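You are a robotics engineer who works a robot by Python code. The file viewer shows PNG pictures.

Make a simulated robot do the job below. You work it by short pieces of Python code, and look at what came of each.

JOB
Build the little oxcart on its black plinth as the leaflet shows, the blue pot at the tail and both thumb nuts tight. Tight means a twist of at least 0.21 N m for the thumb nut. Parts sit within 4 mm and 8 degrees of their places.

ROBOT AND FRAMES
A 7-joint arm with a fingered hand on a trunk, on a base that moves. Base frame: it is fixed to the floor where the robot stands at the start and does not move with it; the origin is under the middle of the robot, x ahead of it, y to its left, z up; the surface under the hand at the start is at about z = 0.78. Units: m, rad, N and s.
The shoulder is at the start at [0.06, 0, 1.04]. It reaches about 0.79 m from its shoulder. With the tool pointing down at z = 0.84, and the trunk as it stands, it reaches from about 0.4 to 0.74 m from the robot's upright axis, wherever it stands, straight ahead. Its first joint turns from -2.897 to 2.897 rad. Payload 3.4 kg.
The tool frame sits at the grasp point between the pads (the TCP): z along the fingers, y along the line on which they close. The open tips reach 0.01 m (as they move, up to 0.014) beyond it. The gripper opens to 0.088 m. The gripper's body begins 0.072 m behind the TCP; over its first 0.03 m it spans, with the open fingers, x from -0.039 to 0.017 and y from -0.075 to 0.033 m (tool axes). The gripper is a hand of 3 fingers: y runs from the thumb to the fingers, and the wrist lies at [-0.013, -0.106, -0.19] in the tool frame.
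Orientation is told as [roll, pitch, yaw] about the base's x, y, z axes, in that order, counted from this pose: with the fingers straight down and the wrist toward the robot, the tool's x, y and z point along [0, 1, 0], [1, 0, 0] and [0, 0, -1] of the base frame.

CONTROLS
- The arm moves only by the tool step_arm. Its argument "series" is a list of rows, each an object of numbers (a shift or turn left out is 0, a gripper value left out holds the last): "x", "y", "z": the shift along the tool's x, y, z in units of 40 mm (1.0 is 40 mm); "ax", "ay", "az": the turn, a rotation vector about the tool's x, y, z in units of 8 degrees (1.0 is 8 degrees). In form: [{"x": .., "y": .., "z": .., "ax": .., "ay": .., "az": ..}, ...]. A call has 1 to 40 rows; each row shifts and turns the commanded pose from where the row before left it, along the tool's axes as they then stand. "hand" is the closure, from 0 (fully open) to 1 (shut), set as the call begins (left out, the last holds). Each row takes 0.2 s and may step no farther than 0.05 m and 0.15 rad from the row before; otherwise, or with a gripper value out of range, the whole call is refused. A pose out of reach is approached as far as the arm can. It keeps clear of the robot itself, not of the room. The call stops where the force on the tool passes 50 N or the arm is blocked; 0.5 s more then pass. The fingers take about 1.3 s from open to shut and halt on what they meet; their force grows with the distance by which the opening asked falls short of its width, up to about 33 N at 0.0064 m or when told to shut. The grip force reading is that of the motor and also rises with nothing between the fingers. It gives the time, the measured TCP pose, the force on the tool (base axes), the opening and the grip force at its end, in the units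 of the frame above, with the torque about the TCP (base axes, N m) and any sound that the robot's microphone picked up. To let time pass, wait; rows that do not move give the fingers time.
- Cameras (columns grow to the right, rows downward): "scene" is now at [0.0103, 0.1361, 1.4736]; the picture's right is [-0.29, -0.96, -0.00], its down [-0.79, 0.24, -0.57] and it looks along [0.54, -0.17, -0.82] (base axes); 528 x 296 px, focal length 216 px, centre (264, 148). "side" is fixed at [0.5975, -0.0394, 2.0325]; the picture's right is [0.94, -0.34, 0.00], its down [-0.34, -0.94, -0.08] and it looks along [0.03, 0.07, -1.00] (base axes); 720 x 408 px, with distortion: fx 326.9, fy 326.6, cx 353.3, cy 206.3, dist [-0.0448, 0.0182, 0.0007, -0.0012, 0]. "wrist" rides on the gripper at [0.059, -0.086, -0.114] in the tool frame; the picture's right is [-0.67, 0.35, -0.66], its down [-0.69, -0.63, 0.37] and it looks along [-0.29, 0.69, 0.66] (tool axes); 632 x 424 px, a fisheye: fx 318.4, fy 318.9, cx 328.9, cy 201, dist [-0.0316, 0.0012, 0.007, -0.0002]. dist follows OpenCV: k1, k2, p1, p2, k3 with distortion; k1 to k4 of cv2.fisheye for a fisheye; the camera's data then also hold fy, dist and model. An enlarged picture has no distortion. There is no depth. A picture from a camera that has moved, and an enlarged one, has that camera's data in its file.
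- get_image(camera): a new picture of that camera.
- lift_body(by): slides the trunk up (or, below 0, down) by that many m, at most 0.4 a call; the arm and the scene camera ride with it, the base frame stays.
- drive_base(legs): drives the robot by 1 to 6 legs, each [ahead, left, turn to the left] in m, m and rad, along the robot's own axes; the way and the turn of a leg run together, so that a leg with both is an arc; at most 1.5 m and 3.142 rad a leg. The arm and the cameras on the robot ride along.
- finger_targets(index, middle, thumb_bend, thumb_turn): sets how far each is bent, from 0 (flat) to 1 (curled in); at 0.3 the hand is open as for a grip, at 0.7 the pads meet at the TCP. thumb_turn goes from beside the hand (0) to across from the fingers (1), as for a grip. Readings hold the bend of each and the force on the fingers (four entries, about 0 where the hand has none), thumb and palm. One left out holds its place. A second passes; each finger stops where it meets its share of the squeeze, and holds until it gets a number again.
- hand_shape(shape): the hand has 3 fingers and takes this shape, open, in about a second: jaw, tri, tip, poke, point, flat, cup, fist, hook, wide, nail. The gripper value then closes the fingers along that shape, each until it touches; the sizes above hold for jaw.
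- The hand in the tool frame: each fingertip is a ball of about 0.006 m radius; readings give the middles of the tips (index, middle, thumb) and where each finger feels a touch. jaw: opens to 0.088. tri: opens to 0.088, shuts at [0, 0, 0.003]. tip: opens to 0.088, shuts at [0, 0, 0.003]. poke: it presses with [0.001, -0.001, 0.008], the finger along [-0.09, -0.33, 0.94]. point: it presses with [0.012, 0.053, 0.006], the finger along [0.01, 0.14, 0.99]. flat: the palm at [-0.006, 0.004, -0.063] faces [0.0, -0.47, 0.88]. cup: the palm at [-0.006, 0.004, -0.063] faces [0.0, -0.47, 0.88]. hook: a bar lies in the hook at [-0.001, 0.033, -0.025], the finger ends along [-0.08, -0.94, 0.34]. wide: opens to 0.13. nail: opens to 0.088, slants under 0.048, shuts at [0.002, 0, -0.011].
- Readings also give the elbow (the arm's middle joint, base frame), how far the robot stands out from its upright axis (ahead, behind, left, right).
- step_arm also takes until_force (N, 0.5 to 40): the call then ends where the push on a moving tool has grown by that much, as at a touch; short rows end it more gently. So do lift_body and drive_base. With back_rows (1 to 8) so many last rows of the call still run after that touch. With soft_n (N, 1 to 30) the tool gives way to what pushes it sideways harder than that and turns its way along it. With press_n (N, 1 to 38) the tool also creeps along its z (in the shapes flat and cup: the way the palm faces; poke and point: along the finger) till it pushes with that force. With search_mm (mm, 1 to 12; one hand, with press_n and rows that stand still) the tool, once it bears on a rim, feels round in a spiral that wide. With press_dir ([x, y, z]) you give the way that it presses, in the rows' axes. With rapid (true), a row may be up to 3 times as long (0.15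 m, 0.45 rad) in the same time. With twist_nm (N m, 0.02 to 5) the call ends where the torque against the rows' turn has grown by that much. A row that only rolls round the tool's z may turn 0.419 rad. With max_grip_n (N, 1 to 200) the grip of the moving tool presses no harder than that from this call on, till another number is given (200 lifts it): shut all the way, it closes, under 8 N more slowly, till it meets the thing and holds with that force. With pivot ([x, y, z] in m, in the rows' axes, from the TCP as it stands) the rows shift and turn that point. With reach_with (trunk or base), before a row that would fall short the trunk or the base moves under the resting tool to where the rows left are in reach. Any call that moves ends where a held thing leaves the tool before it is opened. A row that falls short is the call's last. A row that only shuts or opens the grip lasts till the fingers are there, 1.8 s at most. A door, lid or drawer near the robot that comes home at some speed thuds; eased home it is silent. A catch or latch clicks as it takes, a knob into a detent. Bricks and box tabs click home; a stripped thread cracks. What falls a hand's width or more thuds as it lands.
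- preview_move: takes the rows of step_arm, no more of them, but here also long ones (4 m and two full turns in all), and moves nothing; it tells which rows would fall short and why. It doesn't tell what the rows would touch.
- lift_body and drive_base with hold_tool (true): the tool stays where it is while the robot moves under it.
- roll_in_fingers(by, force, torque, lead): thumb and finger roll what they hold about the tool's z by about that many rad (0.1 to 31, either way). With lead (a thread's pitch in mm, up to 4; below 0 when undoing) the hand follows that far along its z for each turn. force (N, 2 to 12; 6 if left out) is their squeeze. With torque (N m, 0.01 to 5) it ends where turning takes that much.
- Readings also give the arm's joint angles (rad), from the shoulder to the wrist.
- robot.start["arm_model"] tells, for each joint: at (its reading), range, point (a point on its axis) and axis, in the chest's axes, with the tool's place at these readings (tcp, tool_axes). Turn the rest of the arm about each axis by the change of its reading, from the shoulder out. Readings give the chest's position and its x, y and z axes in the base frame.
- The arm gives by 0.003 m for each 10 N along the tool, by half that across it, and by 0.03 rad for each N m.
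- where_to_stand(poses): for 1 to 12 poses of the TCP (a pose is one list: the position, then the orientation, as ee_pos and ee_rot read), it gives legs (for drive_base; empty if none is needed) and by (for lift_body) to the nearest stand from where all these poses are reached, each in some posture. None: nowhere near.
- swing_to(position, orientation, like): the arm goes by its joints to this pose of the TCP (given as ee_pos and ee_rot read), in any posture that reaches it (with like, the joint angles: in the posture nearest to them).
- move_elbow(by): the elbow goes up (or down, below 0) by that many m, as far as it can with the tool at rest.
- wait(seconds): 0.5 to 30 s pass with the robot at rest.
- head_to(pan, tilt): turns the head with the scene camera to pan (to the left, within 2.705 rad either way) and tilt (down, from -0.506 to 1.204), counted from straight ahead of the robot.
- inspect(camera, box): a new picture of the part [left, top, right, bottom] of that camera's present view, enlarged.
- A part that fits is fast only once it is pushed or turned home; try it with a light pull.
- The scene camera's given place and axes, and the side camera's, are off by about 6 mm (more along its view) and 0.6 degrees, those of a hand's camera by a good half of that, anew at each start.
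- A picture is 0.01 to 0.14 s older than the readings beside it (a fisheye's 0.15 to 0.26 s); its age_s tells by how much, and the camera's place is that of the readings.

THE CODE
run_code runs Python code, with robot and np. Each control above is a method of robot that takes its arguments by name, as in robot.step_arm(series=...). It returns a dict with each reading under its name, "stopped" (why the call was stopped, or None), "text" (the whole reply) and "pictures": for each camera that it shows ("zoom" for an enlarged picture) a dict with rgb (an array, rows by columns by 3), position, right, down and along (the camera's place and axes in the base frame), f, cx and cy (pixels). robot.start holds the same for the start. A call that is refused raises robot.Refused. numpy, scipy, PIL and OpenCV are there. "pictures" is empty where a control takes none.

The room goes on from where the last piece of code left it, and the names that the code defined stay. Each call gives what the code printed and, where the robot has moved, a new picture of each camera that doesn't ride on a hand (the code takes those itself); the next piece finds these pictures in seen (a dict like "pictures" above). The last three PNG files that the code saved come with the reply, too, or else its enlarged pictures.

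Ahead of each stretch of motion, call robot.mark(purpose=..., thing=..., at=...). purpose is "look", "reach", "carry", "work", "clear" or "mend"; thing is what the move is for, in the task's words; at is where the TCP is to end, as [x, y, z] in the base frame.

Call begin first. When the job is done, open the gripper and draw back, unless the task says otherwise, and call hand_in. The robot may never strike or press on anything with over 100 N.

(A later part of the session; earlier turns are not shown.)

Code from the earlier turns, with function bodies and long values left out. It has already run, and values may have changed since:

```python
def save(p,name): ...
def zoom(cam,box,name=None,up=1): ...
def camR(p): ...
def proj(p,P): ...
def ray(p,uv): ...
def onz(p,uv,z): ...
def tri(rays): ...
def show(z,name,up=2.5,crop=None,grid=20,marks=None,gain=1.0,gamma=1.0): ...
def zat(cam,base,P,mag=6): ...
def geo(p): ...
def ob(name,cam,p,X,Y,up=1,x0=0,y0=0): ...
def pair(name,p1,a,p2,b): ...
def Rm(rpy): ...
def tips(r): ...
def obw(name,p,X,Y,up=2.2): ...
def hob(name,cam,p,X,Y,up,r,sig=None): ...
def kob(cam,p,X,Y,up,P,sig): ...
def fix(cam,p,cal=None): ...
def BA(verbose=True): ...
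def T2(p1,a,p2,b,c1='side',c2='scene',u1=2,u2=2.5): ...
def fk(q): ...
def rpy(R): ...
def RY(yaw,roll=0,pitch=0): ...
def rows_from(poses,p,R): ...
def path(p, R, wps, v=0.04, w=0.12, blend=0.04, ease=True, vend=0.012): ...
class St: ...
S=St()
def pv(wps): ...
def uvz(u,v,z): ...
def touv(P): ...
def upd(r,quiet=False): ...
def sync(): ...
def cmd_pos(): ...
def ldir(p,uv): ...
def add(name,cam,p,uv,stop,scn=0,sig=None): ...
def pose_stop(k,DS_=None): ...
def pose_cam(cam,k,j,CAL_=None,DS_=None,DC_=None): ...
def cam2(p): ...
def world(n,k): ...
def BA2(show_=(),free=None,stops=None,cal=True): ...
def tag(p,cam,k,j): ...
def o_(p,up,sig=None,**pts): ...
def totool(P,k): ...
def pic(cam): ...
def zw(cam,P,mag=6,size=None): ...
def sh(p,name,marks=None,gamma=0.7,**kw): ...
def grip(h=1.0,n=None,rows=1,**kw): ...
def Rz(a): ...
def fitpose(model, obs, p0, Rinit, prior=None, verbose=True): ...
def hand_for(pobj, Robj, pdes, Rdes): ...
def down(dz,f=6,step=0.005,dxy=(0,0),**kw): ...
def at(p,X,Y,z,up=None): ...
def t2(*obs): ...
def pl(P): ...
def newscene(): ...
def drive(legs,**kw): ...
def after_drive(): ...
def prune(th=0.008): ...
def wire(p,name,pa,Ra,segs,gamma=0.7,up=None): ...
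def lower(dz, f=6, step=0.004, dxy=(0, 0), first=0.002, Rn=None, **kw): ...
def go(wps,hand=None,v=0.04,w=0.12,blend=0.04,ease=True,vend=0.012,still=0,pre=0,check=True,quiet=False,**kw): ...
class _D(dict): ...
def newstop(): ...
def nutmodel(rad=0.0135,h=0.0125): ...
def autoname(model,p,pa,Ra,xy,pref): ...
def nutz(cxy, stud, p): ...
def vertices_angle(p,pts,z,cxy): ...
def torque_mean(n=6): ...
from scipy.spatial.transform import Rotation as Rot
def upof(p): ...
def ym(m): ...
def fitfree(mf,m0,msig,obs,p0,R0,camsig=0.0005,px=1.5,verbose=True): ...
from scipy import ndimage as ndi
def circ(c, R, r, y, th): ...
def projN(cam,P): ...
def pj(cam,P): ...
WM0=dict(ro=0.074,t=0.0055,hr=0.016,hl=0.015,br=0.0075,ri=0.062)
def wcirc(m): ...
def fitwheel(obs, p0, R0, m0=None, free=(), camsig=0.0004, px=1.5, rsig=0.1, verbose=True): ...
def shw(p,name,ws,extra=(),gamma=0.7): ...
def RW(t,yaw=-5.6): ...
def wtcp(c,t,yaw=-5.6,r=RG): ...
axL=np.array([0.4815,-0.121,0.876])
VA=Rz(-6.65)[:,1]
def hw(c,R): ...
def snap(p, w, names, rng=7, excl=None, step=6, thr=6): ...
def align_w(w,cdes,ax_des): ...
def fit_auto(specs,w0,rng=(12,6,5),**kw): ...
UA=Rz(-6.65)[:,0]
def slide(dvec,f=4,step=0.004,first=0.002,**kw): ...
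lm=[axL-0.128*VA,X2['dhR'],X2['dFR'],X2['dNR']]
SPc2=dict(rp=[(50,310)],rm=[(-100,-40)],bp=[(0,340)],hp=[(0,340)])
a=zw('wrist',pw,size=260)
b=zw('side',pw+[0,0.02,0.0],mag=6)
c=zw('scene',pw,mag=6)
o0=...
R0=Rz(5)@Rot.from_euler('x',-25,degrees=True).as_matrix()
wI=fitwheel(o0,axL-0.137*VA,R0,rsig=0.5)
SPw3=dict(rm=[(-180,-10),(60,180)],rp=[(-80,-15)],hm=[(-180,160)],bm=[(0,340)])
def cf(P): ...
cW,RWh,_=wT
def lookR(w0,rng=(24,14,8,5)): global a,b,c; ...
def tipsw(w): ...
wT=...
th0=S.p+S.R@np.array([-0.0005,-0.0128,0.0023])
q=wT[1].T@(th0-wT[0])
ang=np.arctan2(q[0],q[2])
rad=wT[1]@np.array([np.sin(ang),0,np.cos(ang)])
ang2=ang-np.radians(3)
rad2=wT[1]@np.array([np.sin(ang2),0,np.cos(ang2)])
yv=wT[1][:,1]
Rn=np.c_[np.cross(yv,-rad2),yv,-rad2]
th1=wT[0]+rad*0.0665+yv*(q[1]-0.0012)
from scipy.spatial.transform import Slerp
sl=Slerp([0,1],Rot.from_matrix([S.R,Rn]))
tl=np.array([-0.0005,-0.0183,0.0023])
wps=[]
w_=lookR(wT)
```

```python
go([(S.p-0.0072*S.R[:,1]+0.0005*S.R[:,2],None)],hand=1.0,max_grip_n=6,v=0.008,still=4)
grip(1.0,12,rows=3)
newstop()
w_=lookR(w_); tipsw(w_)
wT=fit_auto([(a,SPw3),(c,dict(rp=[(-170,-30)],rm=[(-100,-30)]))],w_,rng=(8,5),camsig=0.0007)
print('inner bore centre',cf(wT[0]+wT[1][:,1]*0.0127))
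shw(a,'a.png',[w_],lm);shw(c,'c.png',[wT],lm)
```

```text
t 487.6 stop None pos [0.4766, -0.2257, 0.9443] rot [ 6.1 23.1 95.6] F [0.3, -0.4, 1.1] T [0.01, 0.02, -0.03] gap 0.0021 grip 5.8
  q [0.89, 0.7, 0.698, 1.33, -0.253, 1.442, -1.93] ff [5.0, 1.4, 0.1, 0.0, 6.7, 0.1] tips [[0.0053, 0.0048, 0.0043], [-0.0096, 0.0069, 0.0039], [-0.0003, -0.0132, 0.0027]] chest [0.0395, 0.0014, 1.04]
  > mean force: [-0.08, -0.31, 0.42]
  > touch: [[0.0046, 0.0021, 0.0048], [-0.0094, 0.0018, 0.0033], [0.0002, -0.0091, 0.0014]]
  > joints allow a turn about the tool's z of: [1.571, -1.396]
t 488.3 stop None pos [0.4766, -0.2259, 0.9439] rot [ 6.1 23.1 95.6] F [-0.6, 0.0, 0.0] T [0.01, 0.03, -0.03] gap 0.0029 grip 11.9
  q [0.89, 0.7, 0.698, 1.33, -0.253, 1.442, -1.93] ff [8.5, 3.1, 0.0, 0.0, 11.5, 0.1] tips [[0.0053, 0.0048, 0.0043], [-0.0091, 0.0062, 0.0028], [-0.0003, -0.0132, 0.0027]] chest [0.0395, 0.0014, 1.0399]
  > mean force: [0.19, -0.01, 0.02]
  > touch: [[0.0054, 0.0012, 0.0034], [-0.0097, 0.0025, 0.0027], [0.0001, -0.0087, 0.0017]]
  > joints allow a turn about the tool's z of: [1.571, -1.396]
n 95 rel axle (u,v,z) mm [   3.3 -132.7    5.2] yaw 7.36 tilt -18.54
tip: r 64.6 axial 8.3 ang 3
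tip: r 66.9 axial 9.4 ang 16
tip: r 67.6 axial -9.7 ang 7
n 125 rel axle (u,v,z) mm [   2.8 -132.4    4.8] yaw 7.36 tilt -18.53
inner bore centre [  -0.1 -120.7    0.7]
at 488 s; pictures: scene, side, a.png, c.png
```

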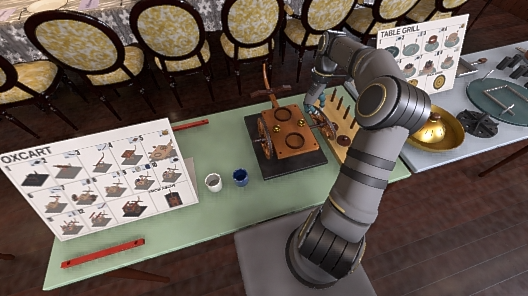

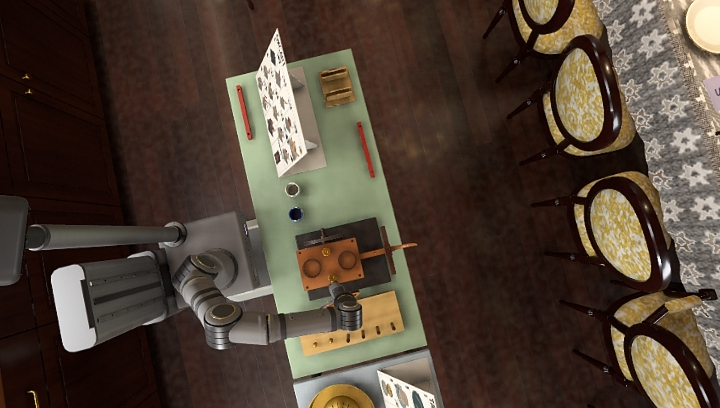

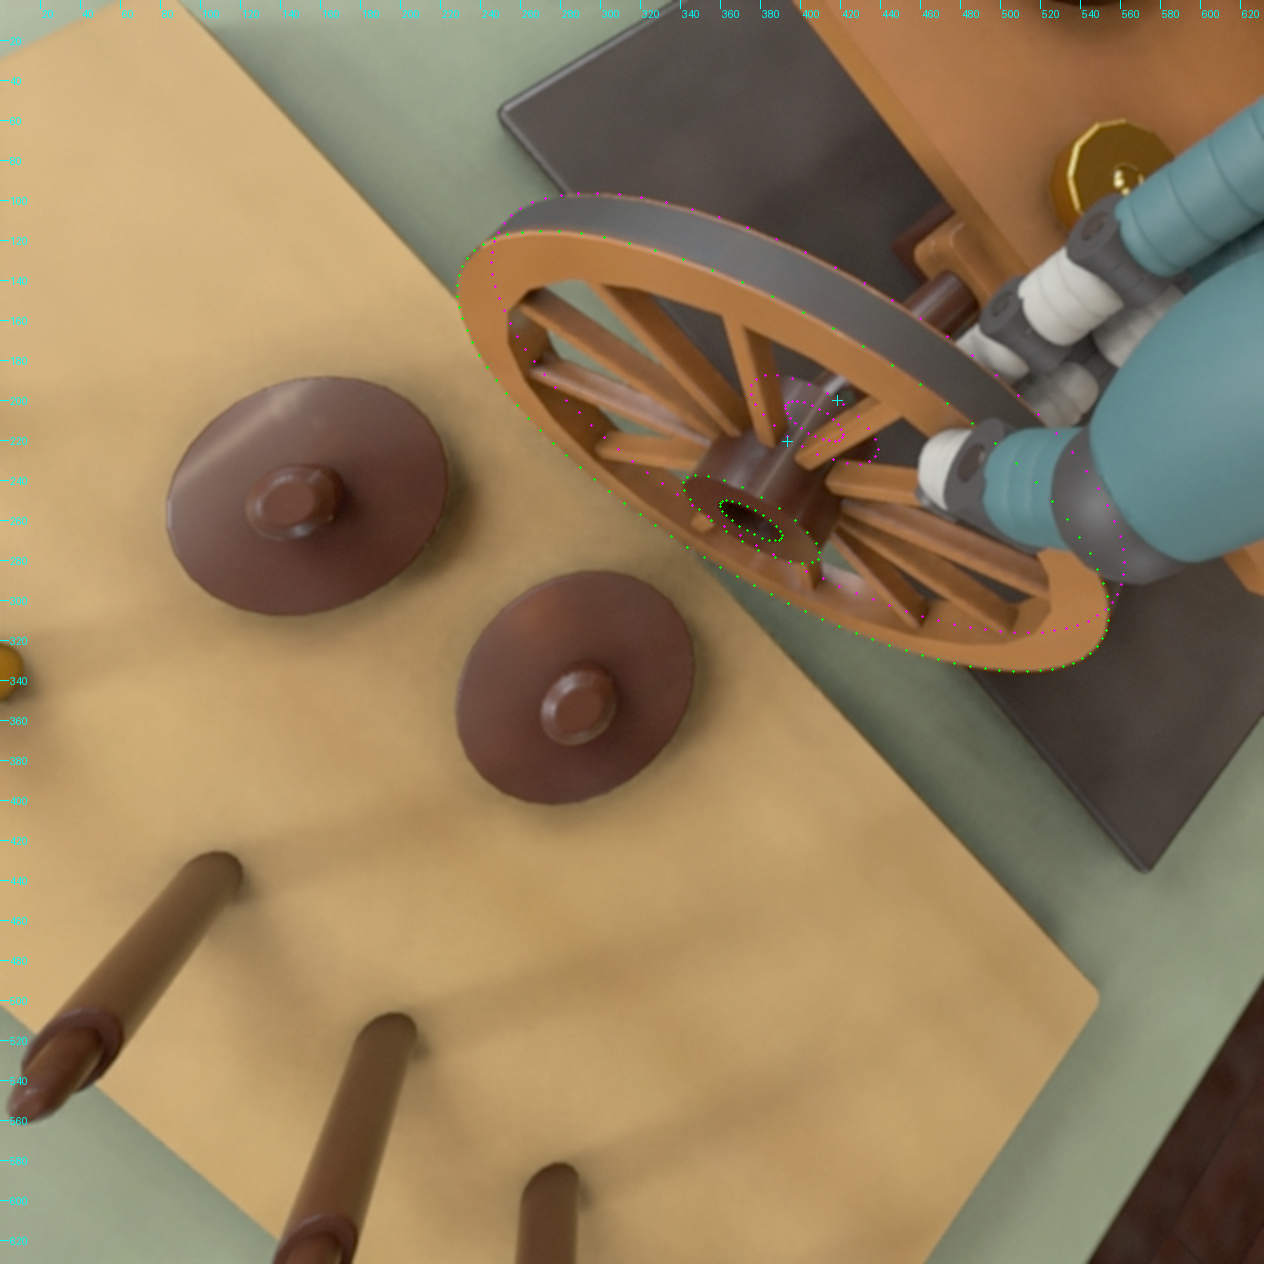

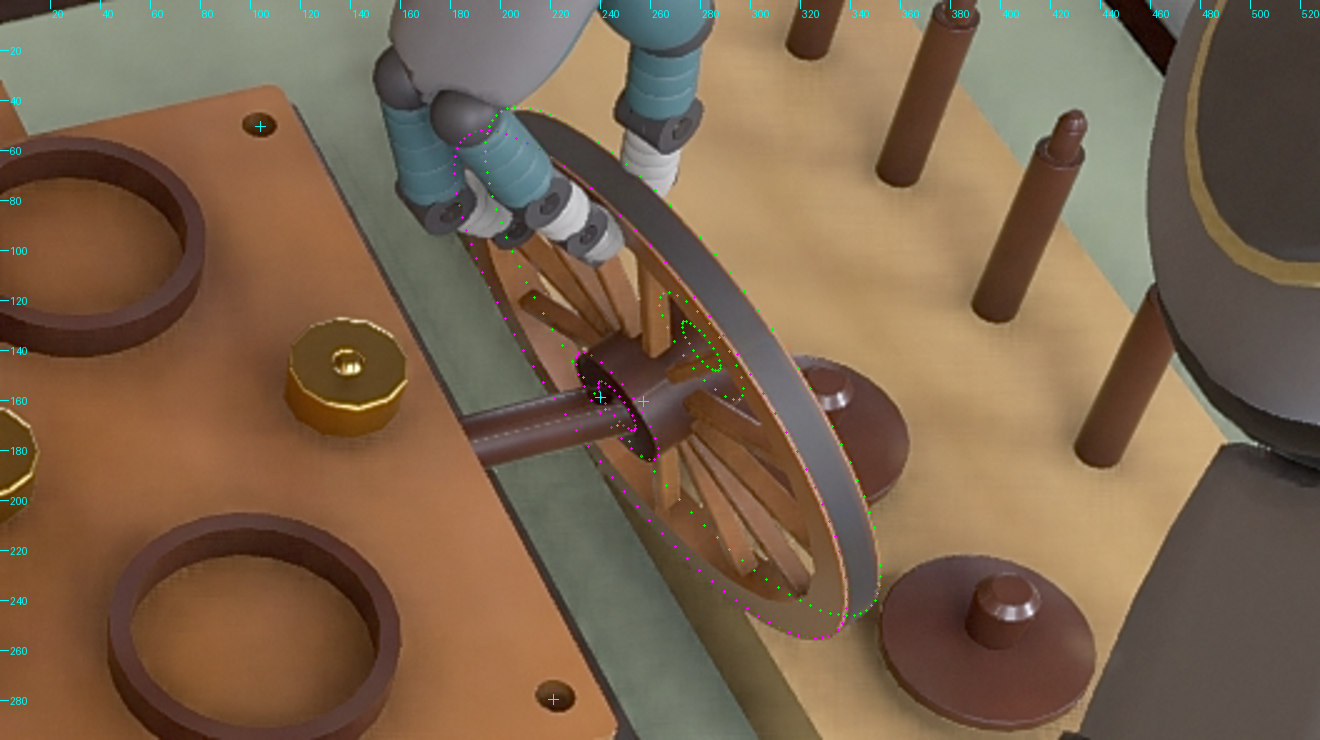

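```python
piv=wT[0]+wT[1][:,1]*0.0127
ax=wT[1][:,1]; dRw=Rot.from_rotvec(np.cross(ax,VA)/np.linalg.norm(np.cross(ax,VA))*np.arccos(ax@VA))
pT=dRw.apply(S.p-piv); spin=-np.arctan2(pT@UA,pT[2]); dRw=Rot.from_rotvec(VA*spin)*dRw
pT=dRw.apply(S.p-piv); Rn=dRw.as_matrix()@S.R
yv=Rn[:,1]; Rn=Rot.from_rotvec(np.cross(yv,VA)).as_matrix()@Rn
print(cf(piv+pT),np.degrees(spin),np.round(Rn,3))
slw=Slerp([0,1],Rot.concatenate([Rot.identity(),dRw])); slh=Slerp([0,1],Rot.from_matrix([S.R,Rn]))
wps=[(piv+slw(s).apply(S.p-piv)+[0,0,0.0003*s],slh(s).as_matrix()) for s in (0.25,0.5,0.75,1.0)]
go(wps,v=0.004,w=0.05,blend=0.001,still=3)
newstop()
w0=(piv-0.0127*VA,Rz(-6.65),WM0)
w_=lookR(w0); tipsw(w_)
wS=fit_auto([(b,dict(rp=[(40,150),(210,310)],rm=[(40,80),(-80,-50)])),(c,SPc2)],w_,rng=(8,6,5),camsig=0.0003)
shw(a,'a.png',[w_],lm);shw(b,'b.png',[wS],lm);shw(c,'c.png',[wS],lm)
```

```text
[  -0.1 -130.2   70.3] -6.473734875389923 [[-0.993  0.116  0.034]
 [ 0.116  0.993 -0.004]
 [-0.035 -0.    -0.999]]
t 491.2 stop None pos [0.4663, -0.2505, 0.946] rot [-1.8 -0.1 83.6] F [0.8, -0.5, -0.7] T [0.0, -0.02, -0.01] gap 0.0029 grip 12.0
  q [1.108, 0.864, 0.757, 1.18, 0.033, 1.55, -2.044] ff [7.9, 3.4, 0.0, 0.0, 11.3, 0.0] tips [[0.0053, 0.0048, 0.0043], [-0.0091, 0.0062, 0.0028], [-0.0008, -0.0118, 0.0028]] chest [0.0395, 0.0012, 1.0399]
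  > mean force: [-0.22, -0.07, -0.15]
  > touch: [[0.0053, 0.0005, 0.0039], [-0.0112, 0.0018, 0.0029], [0.0006, -0.0084, 0.002]]
  > joints allow a turn about the tool's z of: [1.745, -1.047]
n 92 rel axle (u,v,z) mm [   1.1 -131.5    1.2] yaw -3.33 tilt 1.84
tip: r 64.9 axial 8.5 ang -5
tip: r 67.1 axial 9.1 ang 7
tip: r 66.9 axial -8.4 ang -1
n 130 rel axle (u,v,z) mm [   1.2 -131.8   -2.2] yaw -3.11 tilt 2.03
at 491 s; pictures: scene, side, a.png, b.png, c.png
```

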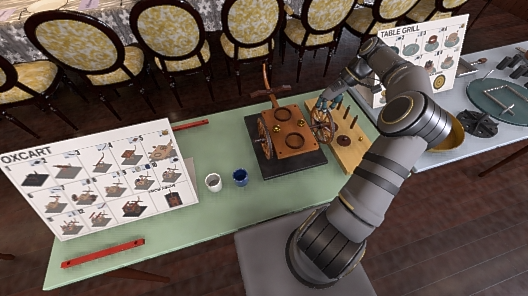

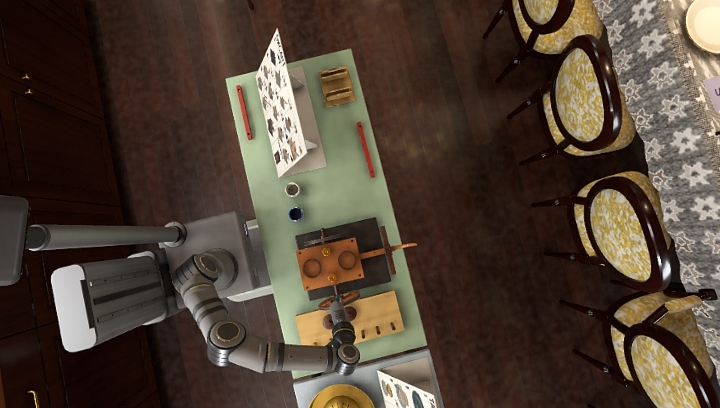

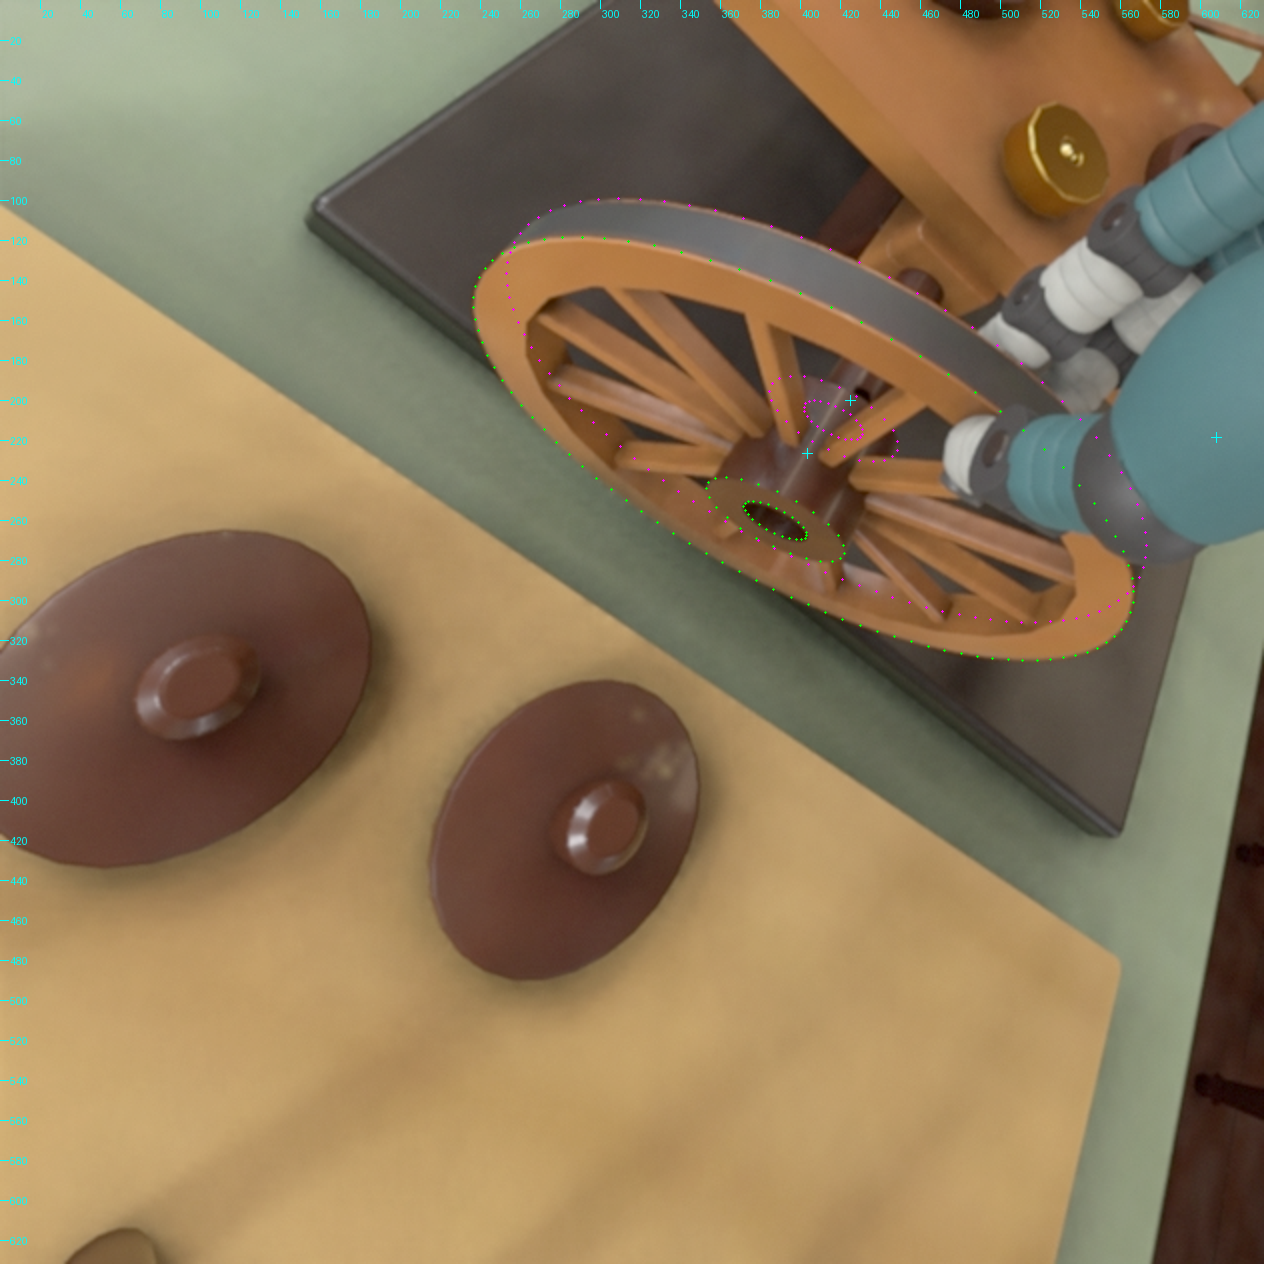

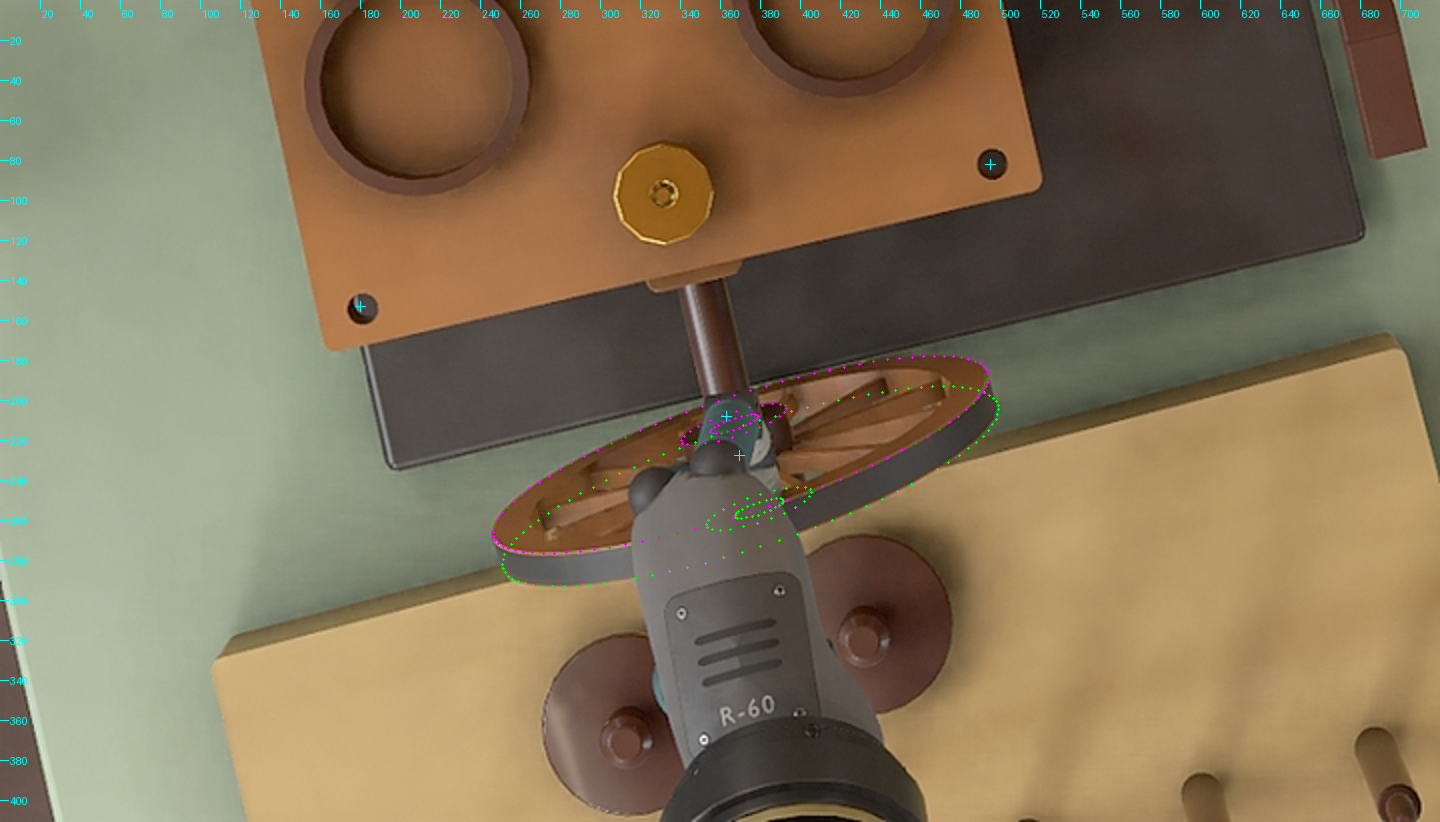

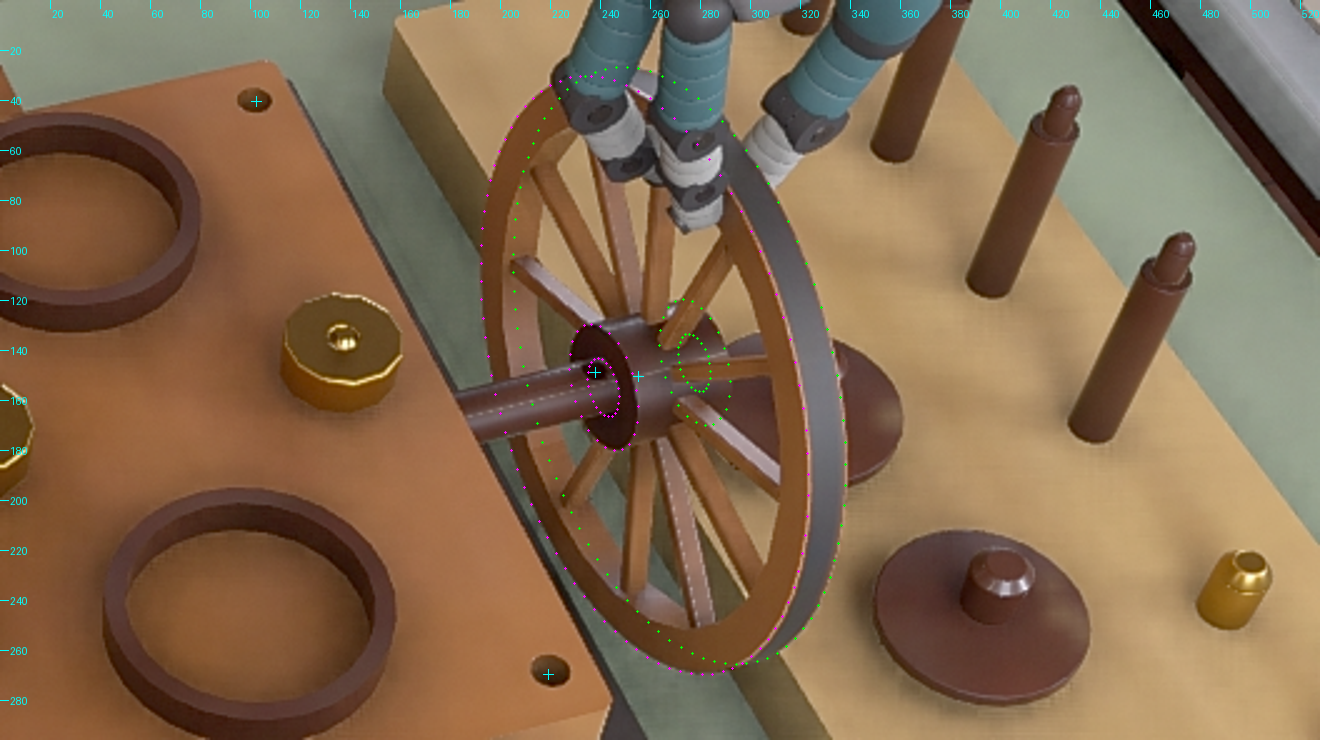

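```python
robot.mark(purpose='carry',thing='wheel',at=[float(x) for x in S.p+0.043*VA])
dR=Rz(-3.3); cw=wS[0]
go([(cw+dR@(S.p-cw)+[0,0,0.0011]-0.0005*UA,dR@S.R)],v=0.004,w=0.03,still=3)
go([(S.p+0.014*VA,None)],v=0.003,still=3,until_force=3)
newstop()
w0=(w_[0]+0.014*VA+[0,0,0.001],Rz(-6.65),WM0)
w_=lookR(w0); tipsw(w_)
SPb4=dict(rp=[(40,110),(250,310)],rm=[(40,80),(-80,-50)])
wS=fit_auto([(b,SPb4),(c,dict(rp=[(50,100),(250,310)],rm=[(-100,-40)],hp=[(-60,120)]))],w_,rng=(8,6,5),camsig=0.0003)
shw(a,'a.png',[w_],lm);shw(b,'b.png',[wS],lm);shw(c,'c.png',[wS],lm)
```

```text
t 492.3 stop None pos [0.4663, -0.2508, 0.9464] rot [-1.8 -0.1 80.2] F [0.0, 0.7, -1.0] T [0.02, -0.02, 0.01] gap 0.0038 grip 11.8
  q [1.133, 0.838, 0.757, 1.223, 0.059, 1.506, -2.011] ff [8.9, 3.8, 0.0, 0.0, 12.7, 0.0] tips [[0.0053, 0.0048, 0.0043], [-0.0102, 0.0071, 0.0034], [-0.0014, -0.0118, 0.0024]] chest [0.0395, 0.0011, 1.0399]
  > mean force: [-0.21, 0.56, -1.29]
  > touch: [[0.0054, 0.0016, 0.0041], [-0.0097, 0.0024, 0.003], [-0.0014, -0.0077, 0.002]]
  > joints allow a turn about the tool's z of: [1.745, -1.222]
t 494.1 stop None pos [0.4659, -0.2362, 0.9469] rot [-1.9 -0.1 80.2] F [-0.6, -0.5, 0.8] T [-0.06, -0.01, -0.02] gap 0.0027 grip 12.0
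  q [1.138, 0.806, 0.77, 1.283, 0.075, 1.47, -1.998] ff [7.3, 3.5, 0.1, 0.1, 11.4, 0.0] tips [[0.0059, 0.0034, 0.0046], [-0.0082, 0.0064, 0.0022], [-0.0014, -0.0097, 0.0017]] chest [0.0394, 0.0011, 1.04]
  > mean force: [0.07, -0.34, -0.39]
  > touch: [[0.0057, 0.0022, 0.0041], [-0.0091, 0.0034, 0.0036], [-0.0013, -0.0076, 0.0018]]
  > joints allow a turn about the tool's z of: [1.745, -1.222]
n 32 rel axle (u,v,z) mm [   4.8 -113.9   -5.9] yaw -9.40 tilt 0.38
tip: r 73.5 axial 1.4 ang -9
tip: r 75.7 axial 4.3 ang 2
tip: r 76.1 axial -11.7 ang -3
n 35 rel axle (u,v,z) mm [   0.8 -112.2   -2.1] yaw -10.35 tilt 0.98
at 494 s; pictures: scene, side, a.png, b.png, c.png
```

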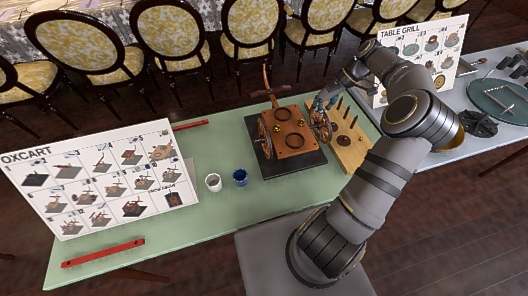

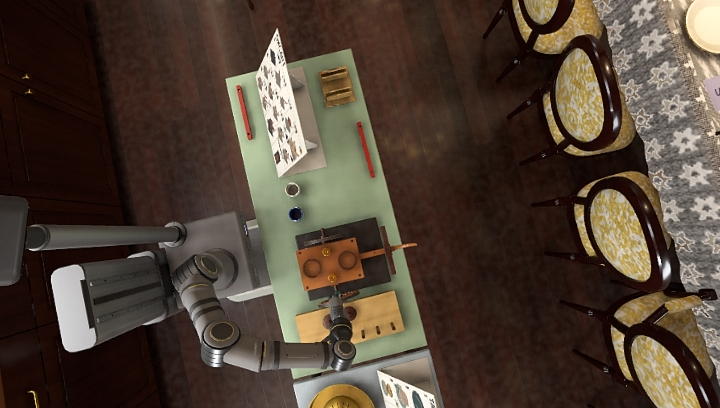

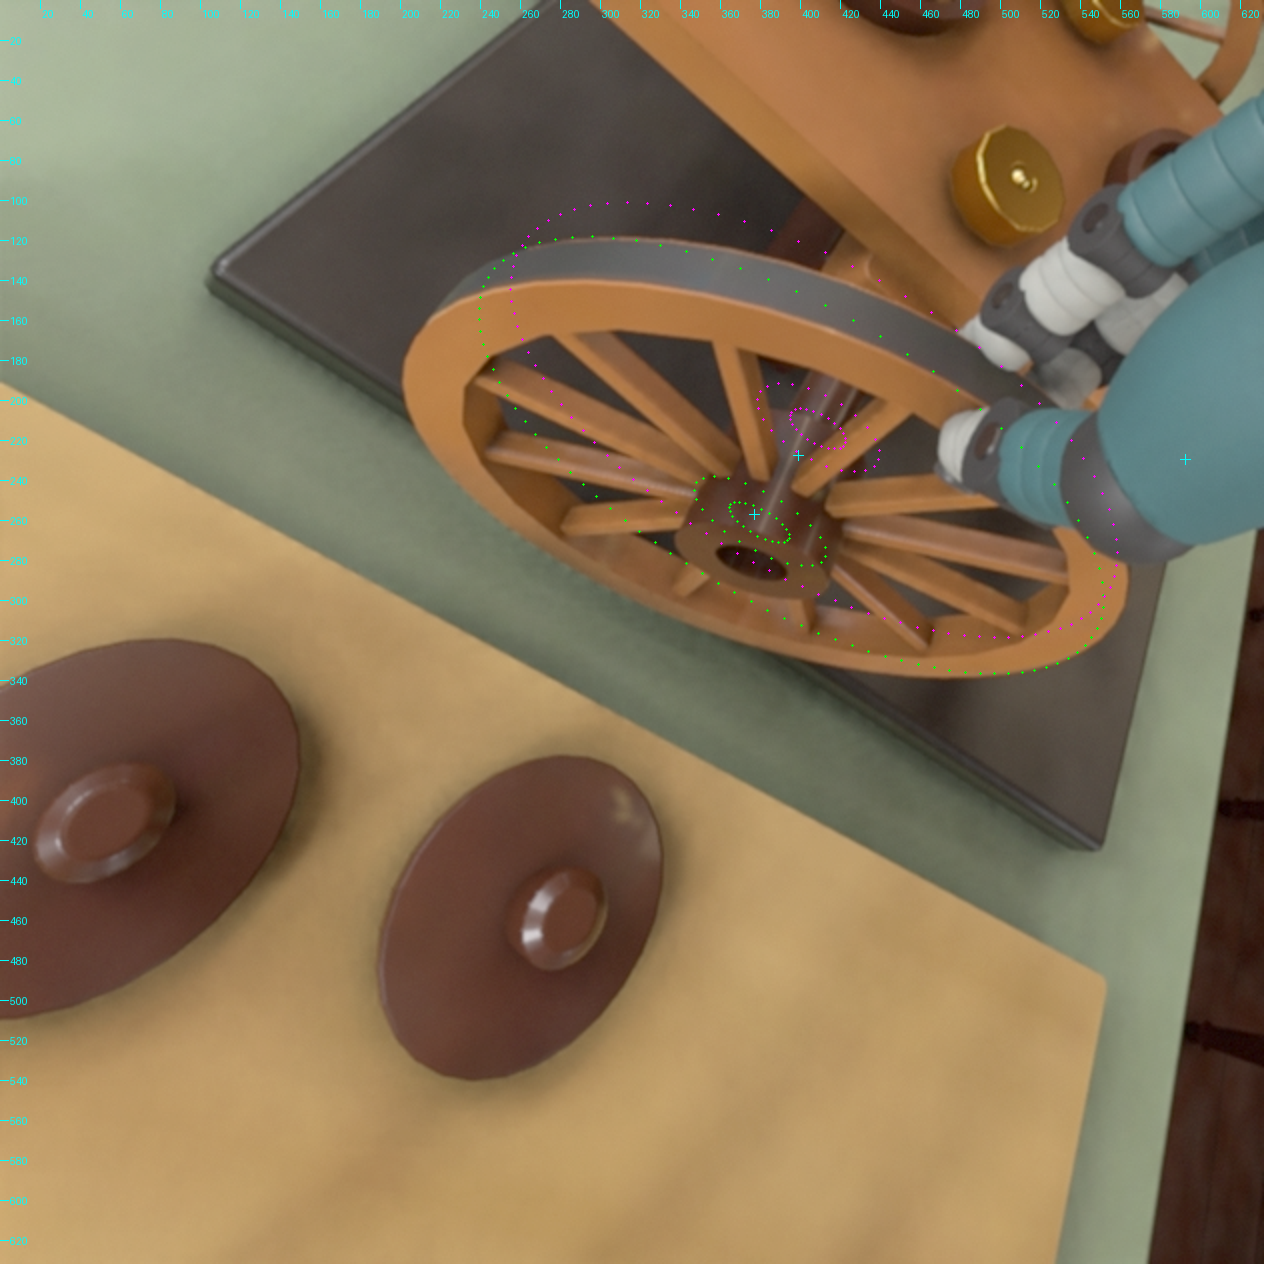

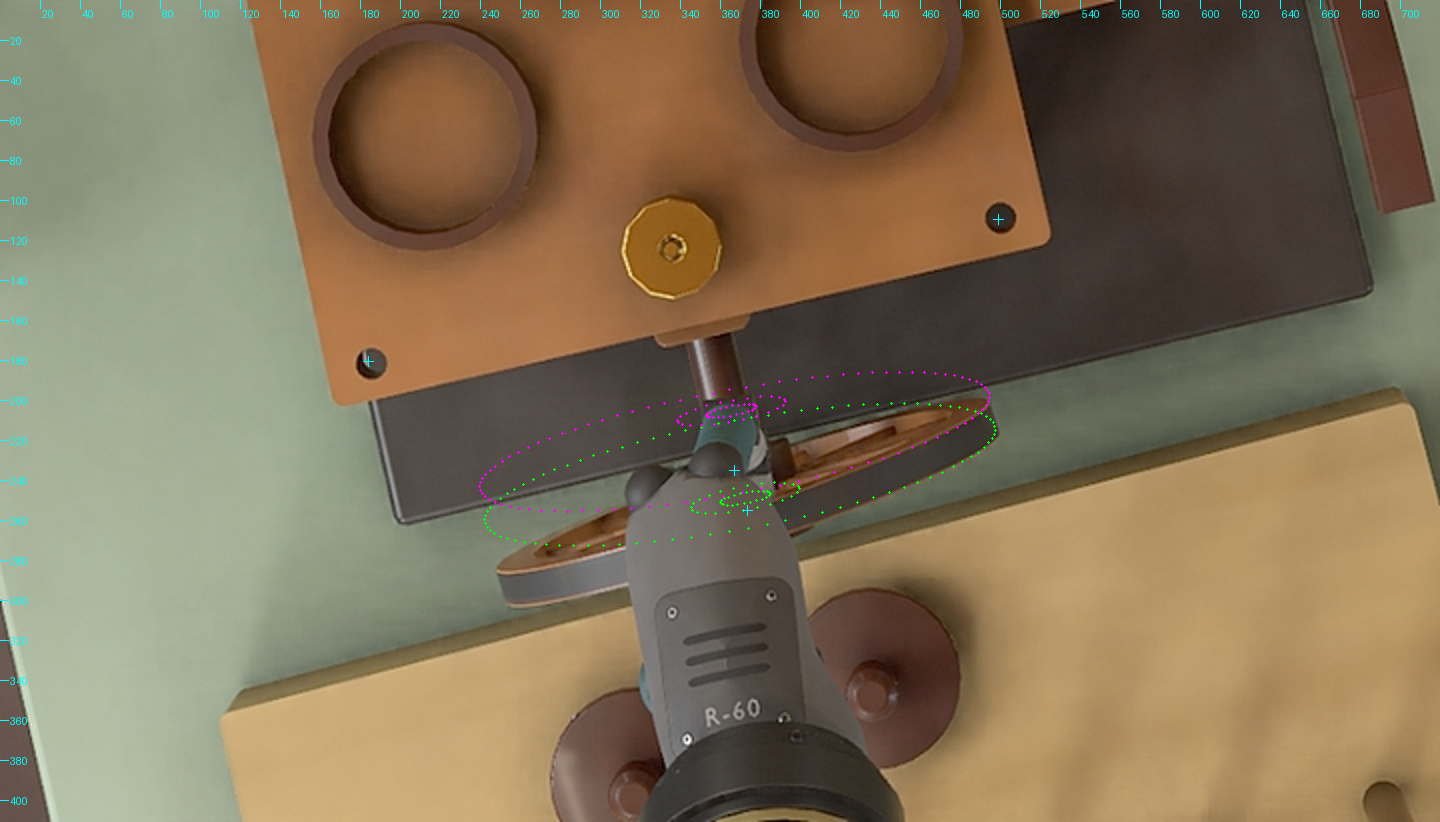

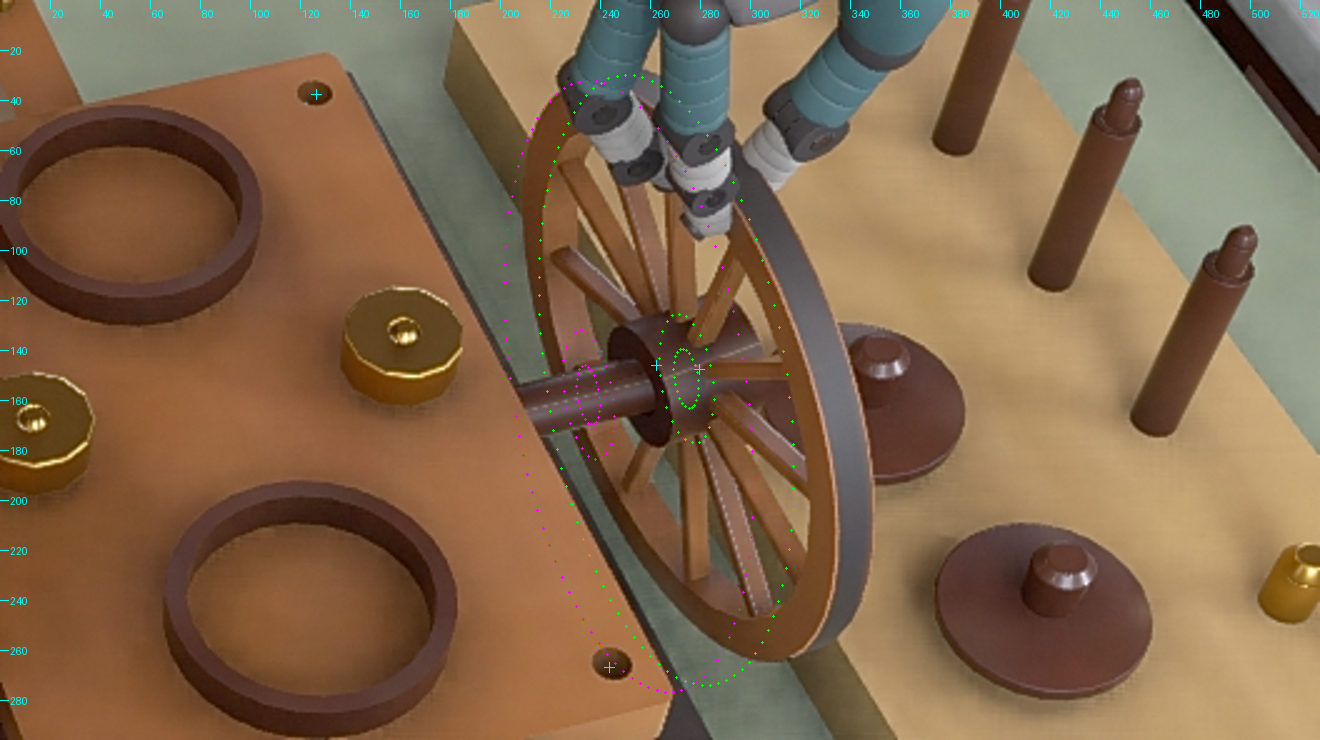

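```python
def multi(specs,vs,tls,yws=(-6.65,),z=0.0,**kw):
    best=None
    for v_ in vs:
        for tl in tls:
            for yw in yws:
                w=(axL+v_*VA+[0,0,z],Rz(yw)@Rot.from_euler('x',tl,degrees=True).as_matrix(),WM0); sc=0
                for p,nm in specs:
                    g=getattr(multi,'g',{}); 
                    if id(p) not in g:
                        im=ndi.gaussian_filter(p['rgb'].astype(float),(1.5,1.5,0)); g[id(p)]=(p,np.sqrt(sum(np.gradient(im[...,k],axis=ax_)**2 for k in range(3) for ax_ in(0,1)))); multi.g=g
                    G=ndi.maximum_filter(g[id(p)][1],5) if False else g[id(p)][1]
                    for n,rs in nm.items():
                        r,y=wcirc(WM0)[n]
                        for t0,t1 in rs:
                            Q=pj(cam2(p),circ(w[0],w[1],r,y,np.radians(np.arange(t0,t1,4)))); sc+=np.sqrt(ndi.map_coordinates(G,[Q[:,1],Q[:,0]],order=1)).sum()
                if best is None or sc>best[0]: best=(sc,w,v_,tl,yw)
    print('start',best[2:]); return best[1]
SPc4=dict(rp=[(50,100),(220,310)],rm=[(-100,-40)],hp=[(-60,120)])
w0=multi([(a,SPw3),(b,SPb4),(c,SPc4)],np.arange(-0.132,-0.115,0.002),np.arange(-10,3,1.5),(-7,-5,-3,-1))
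w_=fit_auto([(a,SPw3)],w0,rng=(14,8,5),camsig=1e-5); tipsw(w_)
wS=fit_auto([(b,SPb4),(c,SPc4)],w_,rng=(8,6,5),camsig=0.0003)
shw(a,'a.png',[w_],lm);shw(b,'b.png',[wS],lm);shw(c,'c.png',[wS],lm)
```

```text
start (np.float64(-0.124), np.float64(-4.0), -3)
n 92 rel axle (u,v,z) mm [   2.  -124.9    2.6] yaw -1.87 tilt -5.16
tip: r 65.6 axial 7.2 ang -6
tip: r 68.5 axial 8.0 ang 6
tip: r 67.1 axial -7.0 ang -2
n 81 rel axle (u,v,z) mm [   1.7 -125.4   -1.5] yaw -1.72 tilt -4.69
at 494 s; pictures: a.png, b.png, c.png
```

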